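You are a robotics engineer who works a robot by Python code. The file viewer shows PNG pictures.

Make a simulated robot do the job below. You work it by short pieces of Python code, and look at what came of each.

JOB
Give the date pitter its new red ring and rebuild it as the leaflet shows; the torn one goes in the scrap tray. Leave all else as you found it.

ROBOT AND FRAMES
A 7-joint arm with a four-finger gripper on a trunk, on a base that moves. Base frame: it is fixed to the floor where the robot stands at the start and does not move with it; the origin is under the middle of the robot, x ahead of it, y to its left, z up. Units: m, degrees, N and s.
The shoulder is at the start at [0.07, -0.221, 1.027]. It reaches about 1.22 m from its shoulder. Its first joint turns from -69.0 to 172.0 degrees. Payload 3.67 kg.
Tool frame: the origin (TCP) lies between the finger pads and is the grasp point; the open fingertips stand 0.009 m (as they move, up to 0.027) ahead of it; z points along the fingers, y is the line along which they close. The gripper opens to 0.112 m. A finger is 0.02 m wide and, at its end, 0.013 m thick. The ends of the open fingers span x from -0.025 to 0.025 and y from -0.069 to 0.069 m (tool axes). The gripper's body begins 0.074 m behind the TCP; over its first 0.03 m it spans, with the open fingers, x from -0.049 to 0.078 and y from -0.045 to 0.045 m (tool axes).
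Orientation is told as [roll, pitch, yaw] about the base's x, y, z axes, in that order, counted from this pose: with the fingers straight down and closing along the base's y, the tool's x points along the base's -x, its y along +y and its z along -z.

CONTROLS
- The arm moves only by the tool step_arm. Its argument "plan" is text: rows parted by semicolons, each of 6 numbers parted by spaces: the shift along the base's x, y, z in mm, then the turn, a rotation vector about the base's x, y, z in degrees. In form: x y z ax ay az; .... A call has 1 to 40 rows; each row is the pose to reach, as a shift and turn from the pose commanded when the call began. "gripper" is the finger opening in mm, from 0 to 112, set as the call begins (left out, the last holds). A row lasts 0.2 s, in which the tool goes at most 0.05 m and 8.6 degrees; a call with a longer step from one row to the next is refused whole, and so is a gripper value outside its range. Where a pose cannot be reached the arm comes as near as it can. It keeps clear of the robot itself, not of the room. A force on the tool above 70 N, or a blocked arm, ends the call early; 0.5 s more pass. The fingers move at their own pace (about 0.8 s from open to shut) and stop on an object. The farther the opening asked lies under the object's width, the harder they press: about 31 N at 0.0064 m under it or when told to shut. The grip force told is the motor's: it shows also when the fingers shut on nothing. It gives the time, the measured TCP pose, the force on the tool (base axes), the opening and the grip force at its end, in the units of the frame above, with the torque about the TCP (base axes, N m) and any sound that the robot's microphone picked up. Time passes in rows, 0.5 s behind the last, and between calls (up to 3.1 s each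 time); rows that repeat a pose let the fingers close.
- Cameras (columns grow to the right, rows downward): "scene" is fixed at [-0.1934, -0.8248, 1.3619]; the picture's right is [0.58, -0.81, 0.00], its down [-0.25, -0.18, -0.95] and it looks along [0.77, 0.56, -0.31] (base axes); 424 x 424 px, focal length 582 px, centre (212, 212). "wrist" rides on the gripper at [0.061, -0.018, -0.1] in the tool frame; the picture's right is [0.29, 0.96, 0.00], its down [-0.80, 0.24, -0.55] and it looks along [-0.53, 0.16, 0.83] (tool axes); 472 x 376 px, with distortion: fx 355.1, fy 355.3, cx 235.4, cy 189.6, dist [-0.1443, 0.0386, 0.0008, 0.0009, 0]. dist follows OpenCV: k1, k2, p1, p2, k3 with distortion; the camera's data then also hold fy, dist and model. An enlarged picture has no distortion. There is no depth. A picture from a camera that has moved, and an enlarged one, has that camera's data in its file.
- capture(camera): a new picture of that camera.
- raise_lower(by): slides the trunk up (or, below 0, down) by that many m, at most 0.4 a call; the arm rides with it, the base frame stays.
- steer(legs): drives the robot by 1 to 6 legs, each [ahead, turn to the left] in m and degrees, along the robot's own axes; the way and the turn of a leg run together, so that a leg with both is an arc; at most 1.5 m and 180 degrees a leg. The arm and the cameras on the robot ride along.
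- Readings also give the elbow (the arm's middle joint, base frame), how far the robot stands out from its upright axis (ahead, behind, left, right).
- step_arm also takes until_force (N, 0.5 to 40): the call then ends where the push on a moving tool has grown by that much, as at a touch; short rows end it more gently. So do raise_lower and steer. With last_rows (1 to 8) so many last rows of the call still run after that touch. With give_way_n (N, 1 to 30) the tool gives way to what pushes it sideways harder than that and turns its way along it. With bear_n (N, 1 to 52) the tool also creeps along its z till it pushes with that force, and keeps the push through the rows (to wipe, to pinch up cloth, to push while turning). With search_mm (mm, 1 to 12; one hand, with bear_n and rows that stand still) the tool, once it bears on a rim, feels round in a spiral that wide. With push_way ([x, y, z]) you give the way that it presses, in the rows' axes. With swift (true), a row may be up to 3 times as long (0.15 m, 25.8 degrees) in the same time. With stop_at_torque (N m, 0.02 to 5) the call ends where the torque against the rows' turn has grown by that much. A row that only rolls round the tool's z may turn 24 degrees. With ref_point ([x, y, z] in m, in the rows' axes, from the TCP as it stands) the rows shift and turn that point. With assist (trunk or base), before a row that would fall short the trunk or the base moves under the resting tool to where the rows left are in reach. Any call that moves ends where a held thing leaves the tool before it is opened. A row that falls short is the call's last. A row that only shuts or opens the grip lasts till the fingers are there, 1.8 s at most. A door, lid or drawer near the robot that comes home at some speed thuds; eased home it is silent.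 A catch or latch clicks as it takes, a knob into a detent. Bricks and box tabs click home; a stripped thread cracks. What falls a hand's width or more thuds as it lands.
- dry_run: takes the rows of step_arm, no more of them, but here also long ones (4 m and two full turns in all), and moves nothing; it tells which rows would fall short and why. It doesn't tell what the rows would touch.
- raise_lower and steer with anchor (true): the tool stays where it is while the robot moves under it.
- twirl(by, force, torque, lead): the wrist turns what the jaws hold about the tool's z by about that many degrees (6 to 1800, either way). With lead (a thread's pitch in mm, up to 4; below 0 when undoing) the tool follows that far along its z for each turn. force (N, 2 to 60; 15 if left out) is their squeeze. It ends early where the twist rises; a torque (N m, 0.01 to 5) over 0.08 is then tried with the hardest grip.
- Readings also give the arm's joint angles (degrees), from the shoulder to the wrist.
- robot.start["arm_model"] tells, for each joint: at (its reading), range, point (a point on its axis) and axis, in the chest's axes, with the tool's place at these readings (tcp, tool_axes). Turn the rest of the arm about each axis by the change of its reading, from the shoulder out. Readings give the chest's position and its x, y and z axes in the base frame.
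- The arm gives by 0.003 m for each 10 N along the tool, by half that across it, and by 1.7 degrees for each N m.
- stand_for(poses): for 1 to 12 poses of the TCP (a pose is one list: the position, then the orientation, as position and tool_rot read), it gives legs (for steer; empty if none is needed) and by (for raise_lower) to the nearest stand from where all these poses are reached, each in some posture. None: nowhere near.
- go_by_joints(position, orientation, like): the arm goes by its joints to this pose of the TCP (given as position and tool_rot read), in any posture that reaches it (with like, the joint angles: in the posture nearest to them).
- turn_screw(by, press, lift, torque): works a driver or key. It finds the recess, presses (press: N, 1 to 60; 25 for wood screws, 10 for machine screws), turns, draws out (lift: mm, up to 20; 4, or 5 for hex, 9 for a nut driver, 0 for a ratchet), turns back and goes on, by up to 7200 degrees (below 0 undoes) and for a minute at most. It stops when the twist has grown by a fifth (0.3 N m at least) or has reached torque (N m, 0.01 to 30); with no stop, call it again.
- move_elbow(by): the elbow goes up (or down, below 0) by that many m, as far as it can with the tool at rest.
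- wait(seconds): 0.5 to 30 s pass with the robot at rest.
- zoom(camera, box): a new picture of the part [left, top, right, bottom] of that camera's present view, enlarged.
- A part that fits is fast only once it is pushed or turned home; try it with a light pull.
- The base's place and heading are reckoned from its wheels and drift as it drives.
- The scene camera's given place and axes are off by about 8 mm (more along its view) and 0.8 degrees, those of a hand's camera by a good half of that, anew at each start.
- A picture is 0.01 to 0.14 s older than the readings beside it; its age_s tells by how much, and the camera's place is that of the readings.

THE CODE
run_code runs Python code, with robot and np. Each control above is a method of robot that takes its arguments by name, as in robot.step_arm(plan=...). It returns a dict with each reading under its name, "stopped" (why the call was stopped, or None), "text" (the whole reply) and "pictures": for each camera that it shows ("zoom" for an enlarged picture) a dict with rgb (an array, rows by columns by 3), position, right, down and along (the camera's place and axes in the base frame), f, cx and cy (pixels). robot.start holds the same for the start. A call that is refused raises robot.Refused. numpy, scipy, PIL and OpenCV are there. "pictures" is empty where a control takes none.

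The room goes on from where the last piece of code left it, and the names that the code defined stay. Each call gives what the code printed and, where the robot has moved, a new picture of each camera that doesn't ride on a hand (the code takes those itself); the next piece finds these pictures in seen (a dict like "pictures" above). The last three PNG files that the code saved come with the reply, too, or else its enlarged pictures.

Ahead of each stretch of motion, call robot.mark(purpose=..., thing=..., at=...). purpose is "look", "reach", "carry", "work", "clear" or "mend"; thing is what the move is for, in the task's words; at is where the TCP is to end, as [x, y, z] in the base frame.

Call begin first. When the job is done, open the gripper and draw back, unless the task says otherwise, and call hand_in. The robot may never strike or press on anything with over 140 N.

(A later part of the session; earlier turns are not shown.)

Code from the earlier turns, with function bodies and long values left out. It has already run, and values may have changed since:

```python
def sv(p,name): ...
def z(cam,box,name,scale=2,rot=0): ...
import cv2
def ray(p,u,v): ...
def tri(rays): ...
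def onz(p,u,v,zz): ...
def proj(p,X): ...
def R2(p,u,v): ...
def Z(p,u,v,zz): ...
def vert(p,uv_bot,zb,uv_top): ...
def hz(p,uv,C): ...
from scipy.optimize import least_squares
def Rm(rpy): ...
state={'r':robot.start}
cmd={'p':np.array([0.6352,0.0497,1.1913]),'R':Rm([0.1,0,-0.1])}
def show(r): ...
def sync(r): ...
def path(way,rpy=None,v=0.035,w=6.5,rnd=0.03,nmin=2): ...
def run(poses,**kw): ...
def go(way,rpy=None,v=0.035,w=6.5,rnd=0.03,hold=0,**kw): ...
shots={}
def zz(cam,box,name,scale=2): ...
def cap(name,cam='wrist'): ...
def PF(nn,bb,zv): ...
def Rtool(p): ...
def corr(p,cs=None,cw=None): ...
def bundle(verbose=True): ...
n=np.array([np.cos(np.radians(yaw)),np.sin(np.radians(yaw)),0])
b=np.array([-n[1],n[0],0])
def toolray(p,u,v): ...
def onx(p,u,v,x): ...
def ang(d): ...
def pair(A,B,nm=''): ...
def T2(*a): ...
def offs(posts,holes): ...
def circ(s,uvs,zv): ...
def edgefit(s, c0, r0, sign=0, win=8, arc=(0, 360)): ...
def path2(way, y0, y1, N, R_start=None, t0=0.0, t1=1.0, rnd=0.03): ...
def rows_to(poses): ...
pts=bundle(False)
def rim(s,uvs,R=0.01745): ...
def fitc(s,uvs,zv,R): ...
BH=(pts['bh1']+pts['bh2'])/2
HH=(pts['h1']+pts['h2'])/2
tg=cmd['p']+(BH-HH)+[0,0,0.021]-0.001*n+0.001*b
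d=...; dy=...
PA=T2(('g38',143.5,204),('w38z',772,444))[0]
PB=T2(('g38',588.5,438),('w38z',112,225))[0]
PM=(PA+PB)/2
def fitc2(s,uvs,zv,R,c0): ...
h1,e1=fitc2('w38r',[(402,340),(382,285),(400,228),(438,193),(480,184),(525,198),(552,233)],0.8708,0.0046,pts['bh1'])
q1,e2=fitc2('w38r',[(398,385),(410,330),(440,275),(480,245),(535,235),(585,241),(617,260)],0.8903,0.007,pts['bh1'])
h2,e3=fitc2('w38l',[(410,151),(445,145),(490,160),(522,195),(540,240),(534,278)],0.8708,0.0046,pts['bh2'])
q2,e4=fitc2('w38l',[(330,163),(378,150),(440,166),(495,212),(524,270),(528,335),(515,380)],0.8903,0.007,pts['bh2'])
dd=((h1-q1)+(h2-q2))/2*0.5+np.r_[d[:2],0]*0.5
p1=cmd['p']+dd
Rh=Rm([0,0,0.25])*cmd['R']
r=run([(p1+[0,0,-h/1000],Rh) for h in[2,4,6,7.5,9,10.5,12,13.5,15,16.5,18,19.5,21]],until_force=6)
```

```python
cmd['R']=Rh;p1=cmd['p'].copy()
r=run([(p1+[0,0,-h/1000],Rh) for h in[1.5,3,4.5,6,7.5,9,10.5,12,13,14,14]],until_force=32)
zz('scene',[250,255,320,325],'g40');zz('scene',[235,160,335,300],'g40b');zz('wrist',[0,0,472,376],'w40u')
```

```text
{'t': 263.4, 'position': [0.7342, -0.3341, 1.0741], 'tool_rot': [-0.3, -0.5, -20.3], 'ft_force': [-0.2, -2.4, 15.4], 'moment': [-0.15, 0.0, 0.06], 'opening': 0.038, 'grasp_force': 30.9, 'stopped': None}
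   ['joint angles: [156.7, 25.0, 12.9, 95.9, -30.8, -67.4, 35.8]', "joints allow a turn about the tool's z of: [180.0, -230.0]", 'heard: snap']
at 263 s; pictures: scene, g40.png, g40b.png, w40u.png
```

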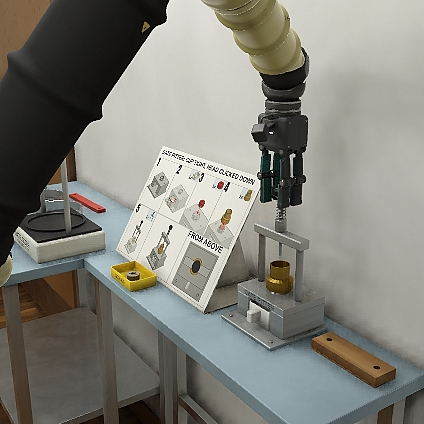

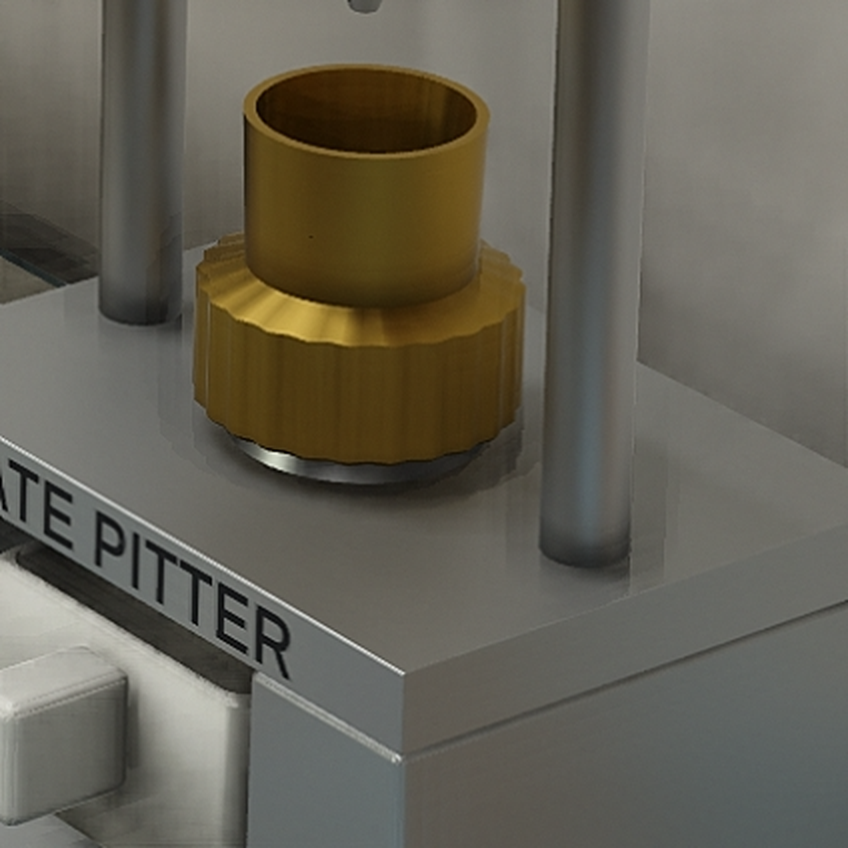

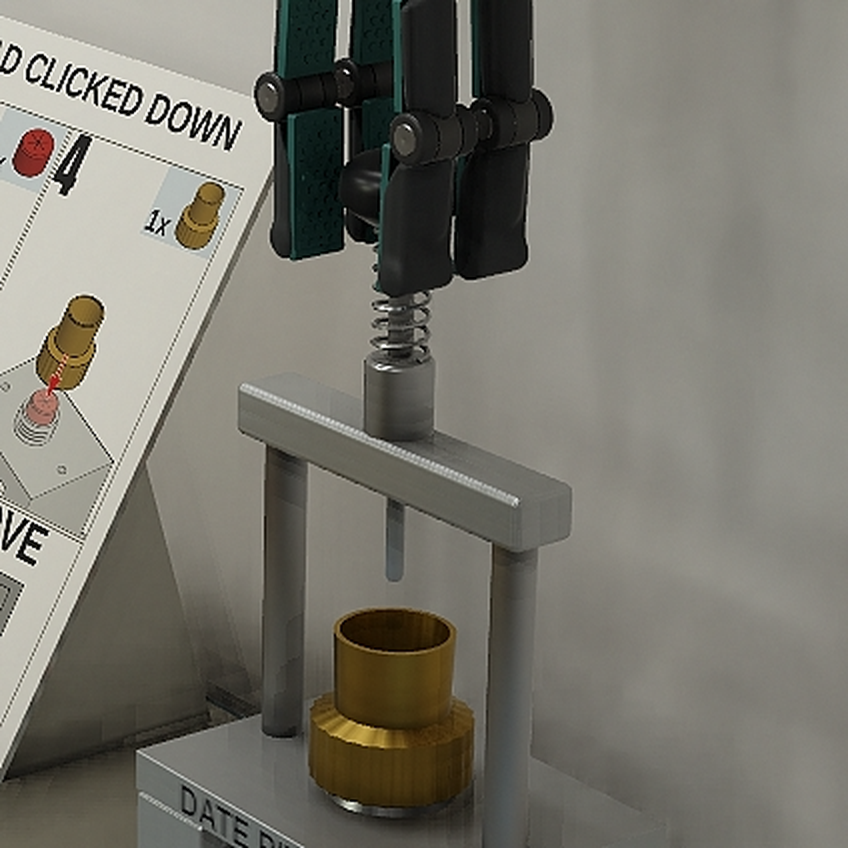

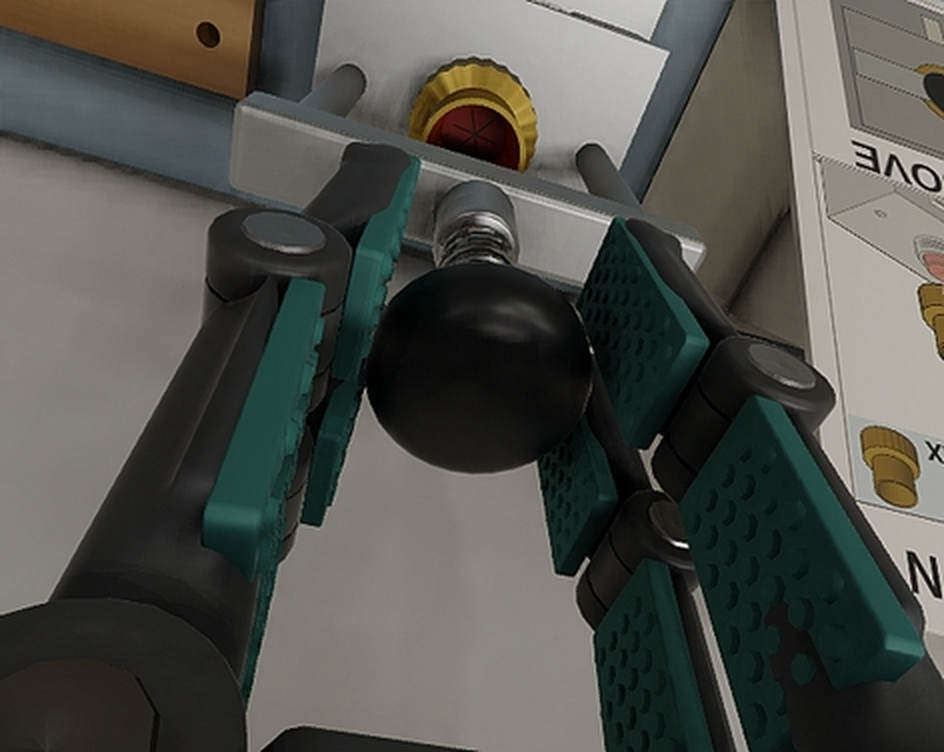

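```python
p1=cmd['p'].copy()
r=run([(p1+[0,0,h/1000],Rh) for h in[2.5,5,5,5]])
import re
def meanf(r):
    m=re.search(r'mean force: \[(.*?)\]',r['text']);return np.array([float(x) for x in m.group(1).split(',')]) if m else np.array(r['ft_force'])
f1=meanf(r)[2];k=(15.4-f1)/5;print(f1,k)
up=float(np.clip((f1+6.5)/max(k,2.0),0.5,5));print(up)
p2=cmd['p'].copy()
r=run([(p2+[0,0,h/1000],Rh) for h in[up/2,up,up,up]])
zz('scene',[250,255,320,325],'g41')
```

```text
{'t': 264.3, 'position': [0.7339, -0.3324, 1.0746], 'tool_rot': [-0.3, -0.3, -20.4], 'ft_force': [0.4, -1.5, 6.6], 'moment': [-0.4, 0.08, 0.03], 'opening': 0.038, 'grasp_force': 30.5, 'stopped': None}
   ['mean force: [-0.09, -2.45, 6.29]', 'joint angles: [156.9, 25.0, 12.8, 96.1, -30.8, -67.4, 35.8]', "joints allow a turn about the tool's z of: [180.0, -230.0]"]
6.29 1.8219999999999998
5.0
{'t': 265.2, 'position': [0.7343, -0.3335, 1.0744], 'tool_rot': [-0.4, 0.0, -20.2], 'ft_force': [-0.2, -0.2, -4.2], 'moment': [0.36, -0.12, 0.13], 'opening': 0.038, 'grasp_force': 31.0, 'stopped': None}
   ['mean force: [-0.62, -1.2, -4.13]', 'joint angles: [156.8, 25.0, 12.8, 95.8, -30.5, -67.7, 35.6]', "joints allow a turn about the tool's z of: [180.0, -230.0]"]
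at 265 s; pictures: scene, g41.png
```

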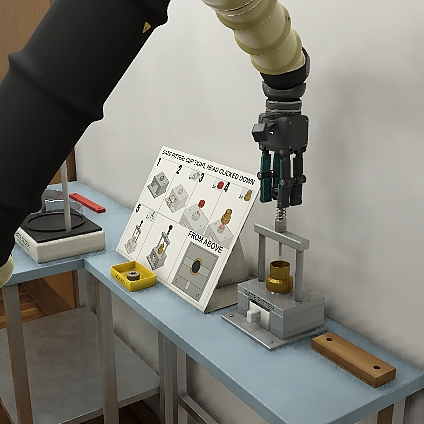

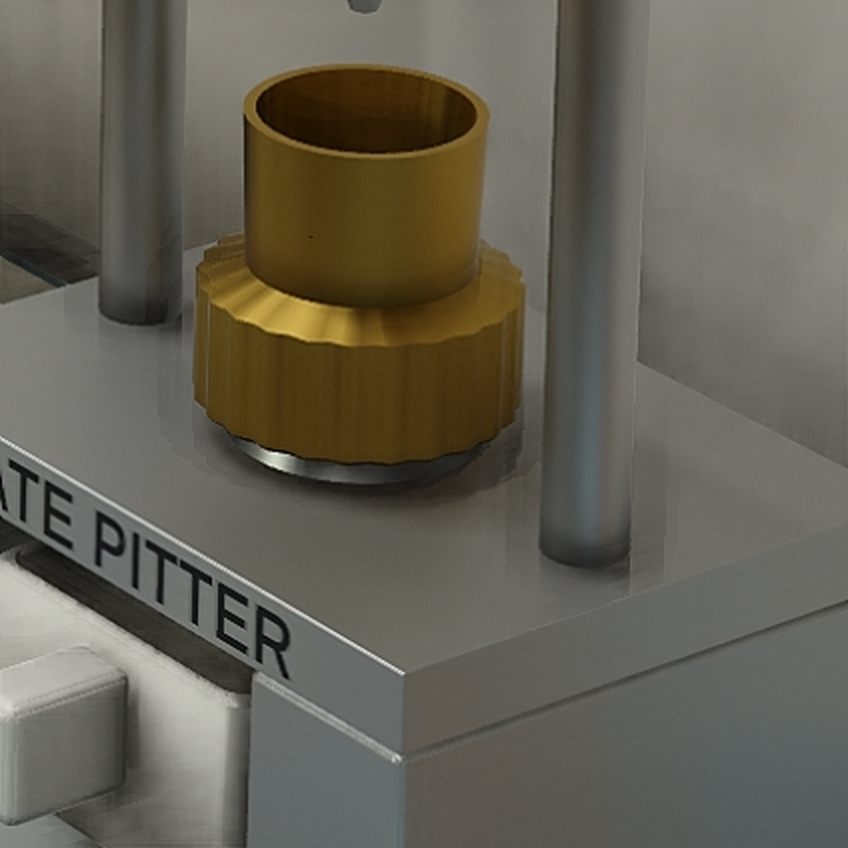

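```python
p2=cmd['p'].copy()
r=run([(p2+[0,0,h/1000],Rh) for h in[1.4,1.4,1.4]])
zz('scene',[250,255,320,325],'g42')
```

```text
{'t': 265.9, 'position': [0.735, -0.3347, 1.0748], 'tool_rot': [-0.3, 0.4, -20.3], 'ft_force': [-0.3, 0.8, -9.5], 'moment': [0.0, 0.12, 0.03], 'opening': 0.038, 'grasp_force': 30.4, 'stopped': None}
   ['mean force: [0.57, 1.25, -9.34]', 'joint angles: [156.7, 25.0, 12.9, 95.6, -30.4, -68.0, 35.5]', "joints allow a turn about the tool's z of: [180.0, -230.0]"]
at 266 s; pictures: scene, g42.png
```

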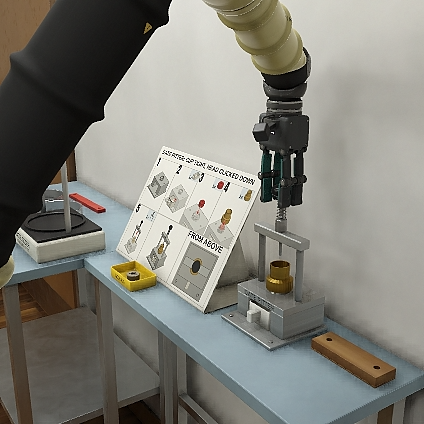

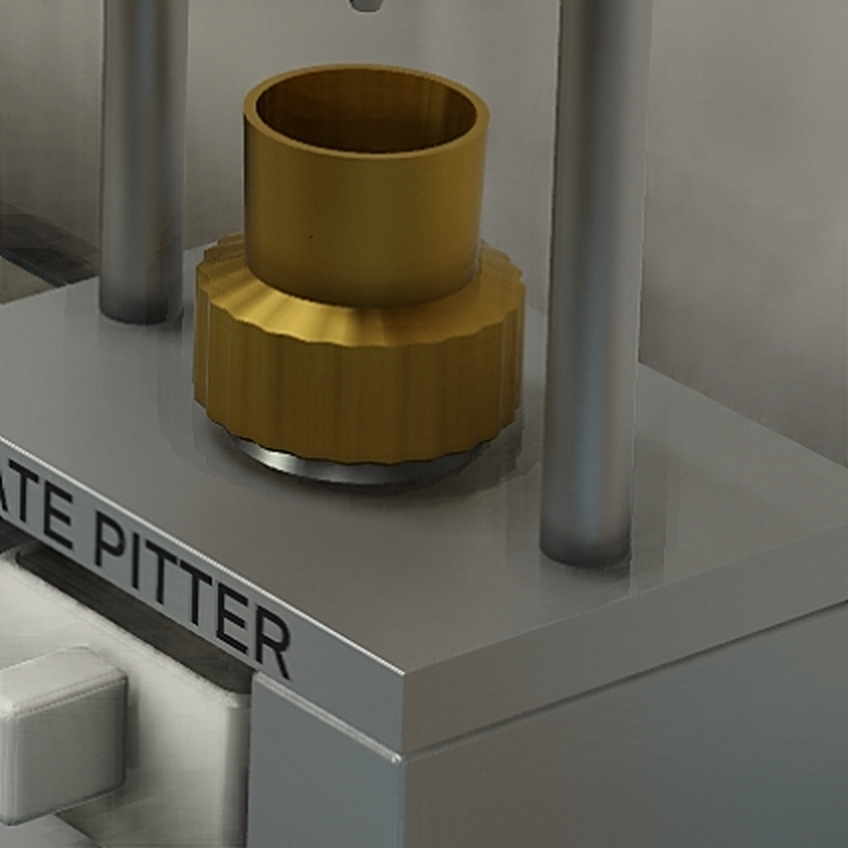

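```python
end=PF(-0.13,0.02,1.18)
robot.mark(purpose='clear',thing='head of the date pitter',at=list(end))
r=run([(cmd['p']+[0,0,-0.0035],Rh)]*2,gripper=75)
r=go([[*cmd['p'][:2],1.145],end],v=0.035,rnd=0.03,gripper=100)
zz('scene',[215,255,330,370],'fA');zz('scene',[245,180,325,290],'fB');zz('wrist',[0,0,472,376],'fW')
for a,c in(('pA','fA'),('pB','fB')):
    A=cv2.cvtColor(shots[a]['rgb'],cv2.COLOR_RGB2GRAY).astype(np.float32);B=cv2.cvtColor(shots[c]['rgb'],cv2.COLOR_RGB2GRAY).astype(np.float32);print(cv2.phaseCorrelate(A,B))
```

```text
{'t': 266.7, 'position': [0.7348, -0.3333, 1.0737], 'tool_rot': [-0.3, 0.4, -20.3], 'ft_force': [-0.5, 0.5, -0.4], 'moment': [0.0, -0.01, 0.02], 'opening': 0.0752, 'grasp_force': 0.1, 'stopped': None}
   ['joint angles: [156.6, 25.0, 12.8, 95.7, -30.3, -67.8, 35.5]', "joints allow a turn about the tool's z of: [180.0, -230.0]"]
{'t': 268.7, 'position': [0.6208, -0.2678, 1.1777], 'tool_rot': [-0.1, 0.0, -20.2], 'ft_force': [-0.4, -0.1, 0.9], 'moment': [-0.02, 0.03, 0.03], 'opening': 0.1002, 'grasp_force': 0.0, 'stopped': None}
   ['joint angles: [169.7, 28.3, 20.6, 105.2, -31.0, -77.0, 46.1]', "joints allow a turn about the tool's z of: [120.0, -240.0]"]
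((-0.02555406366386137, 0.02324606650981309), 0.9123847681226718)
((-0.3121397920850484, -0.3203628169351873), 0.9139897220746316)
at 269 s; pictures: scene, fA.png, fB.png, fW.png
```

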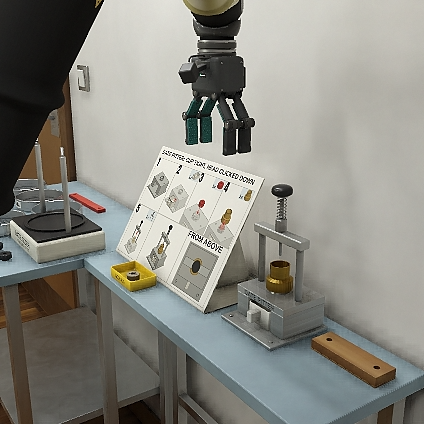

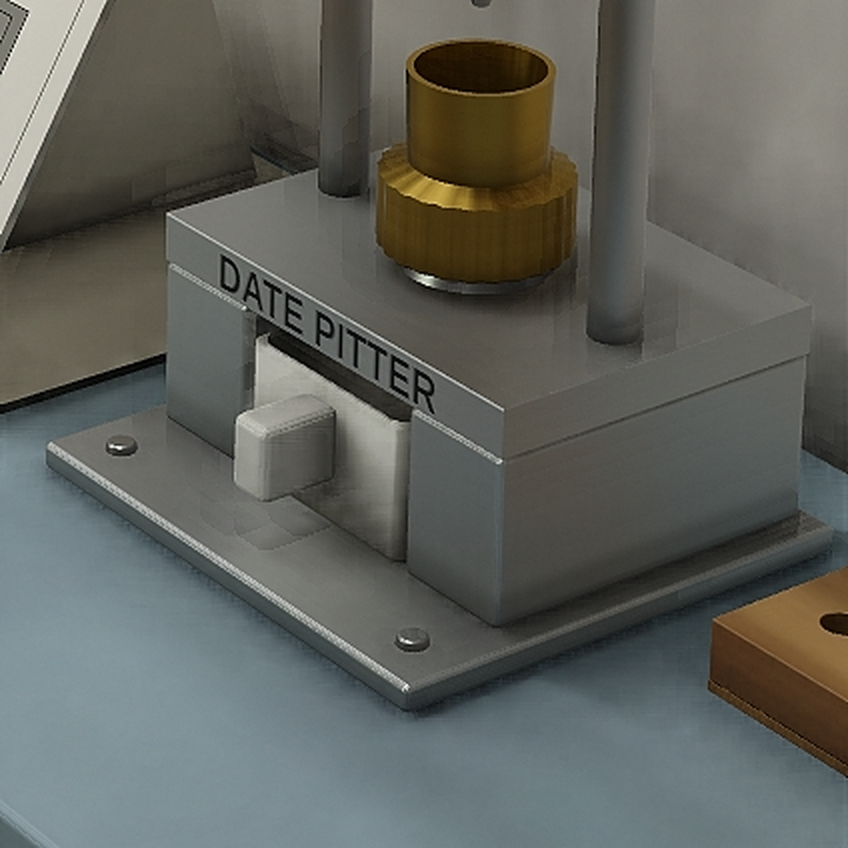

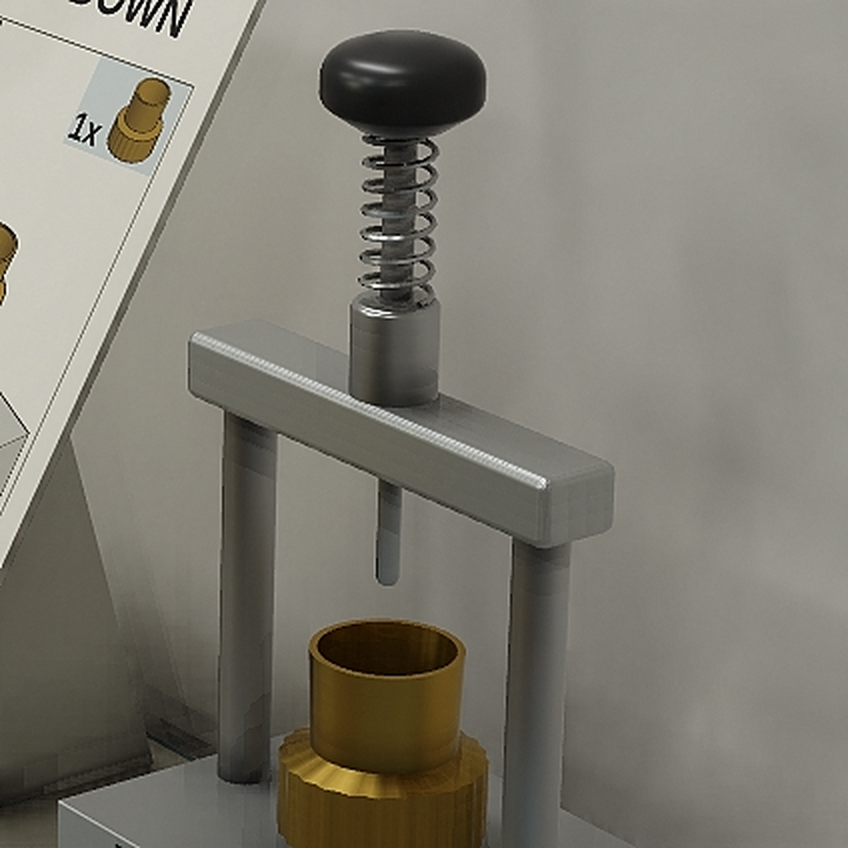

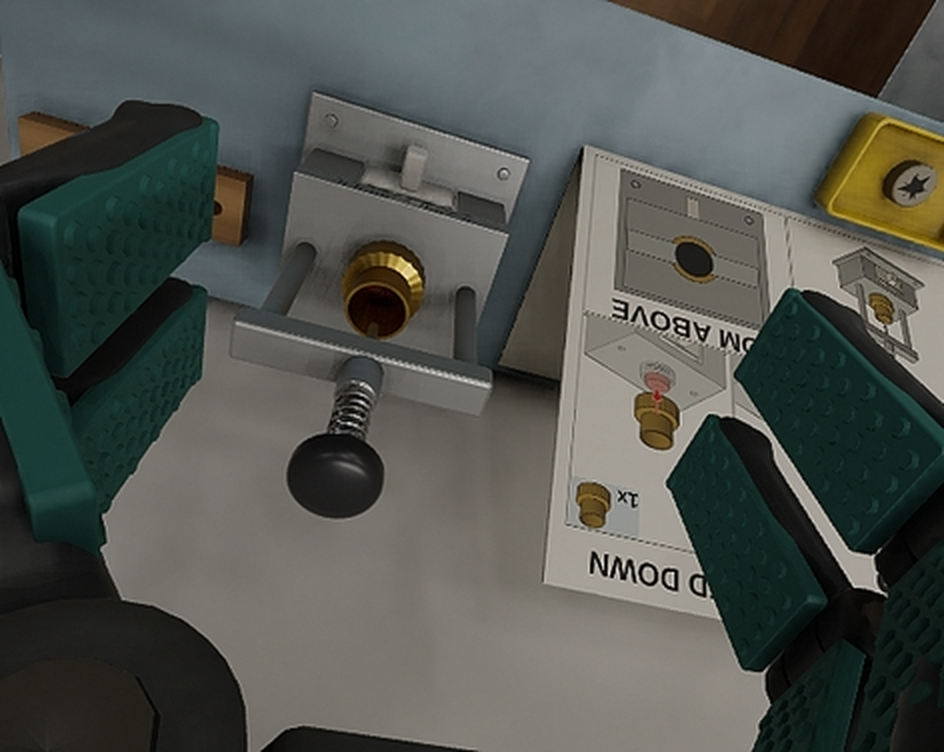

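Request:
hand_in()

```text
Handed in.
```

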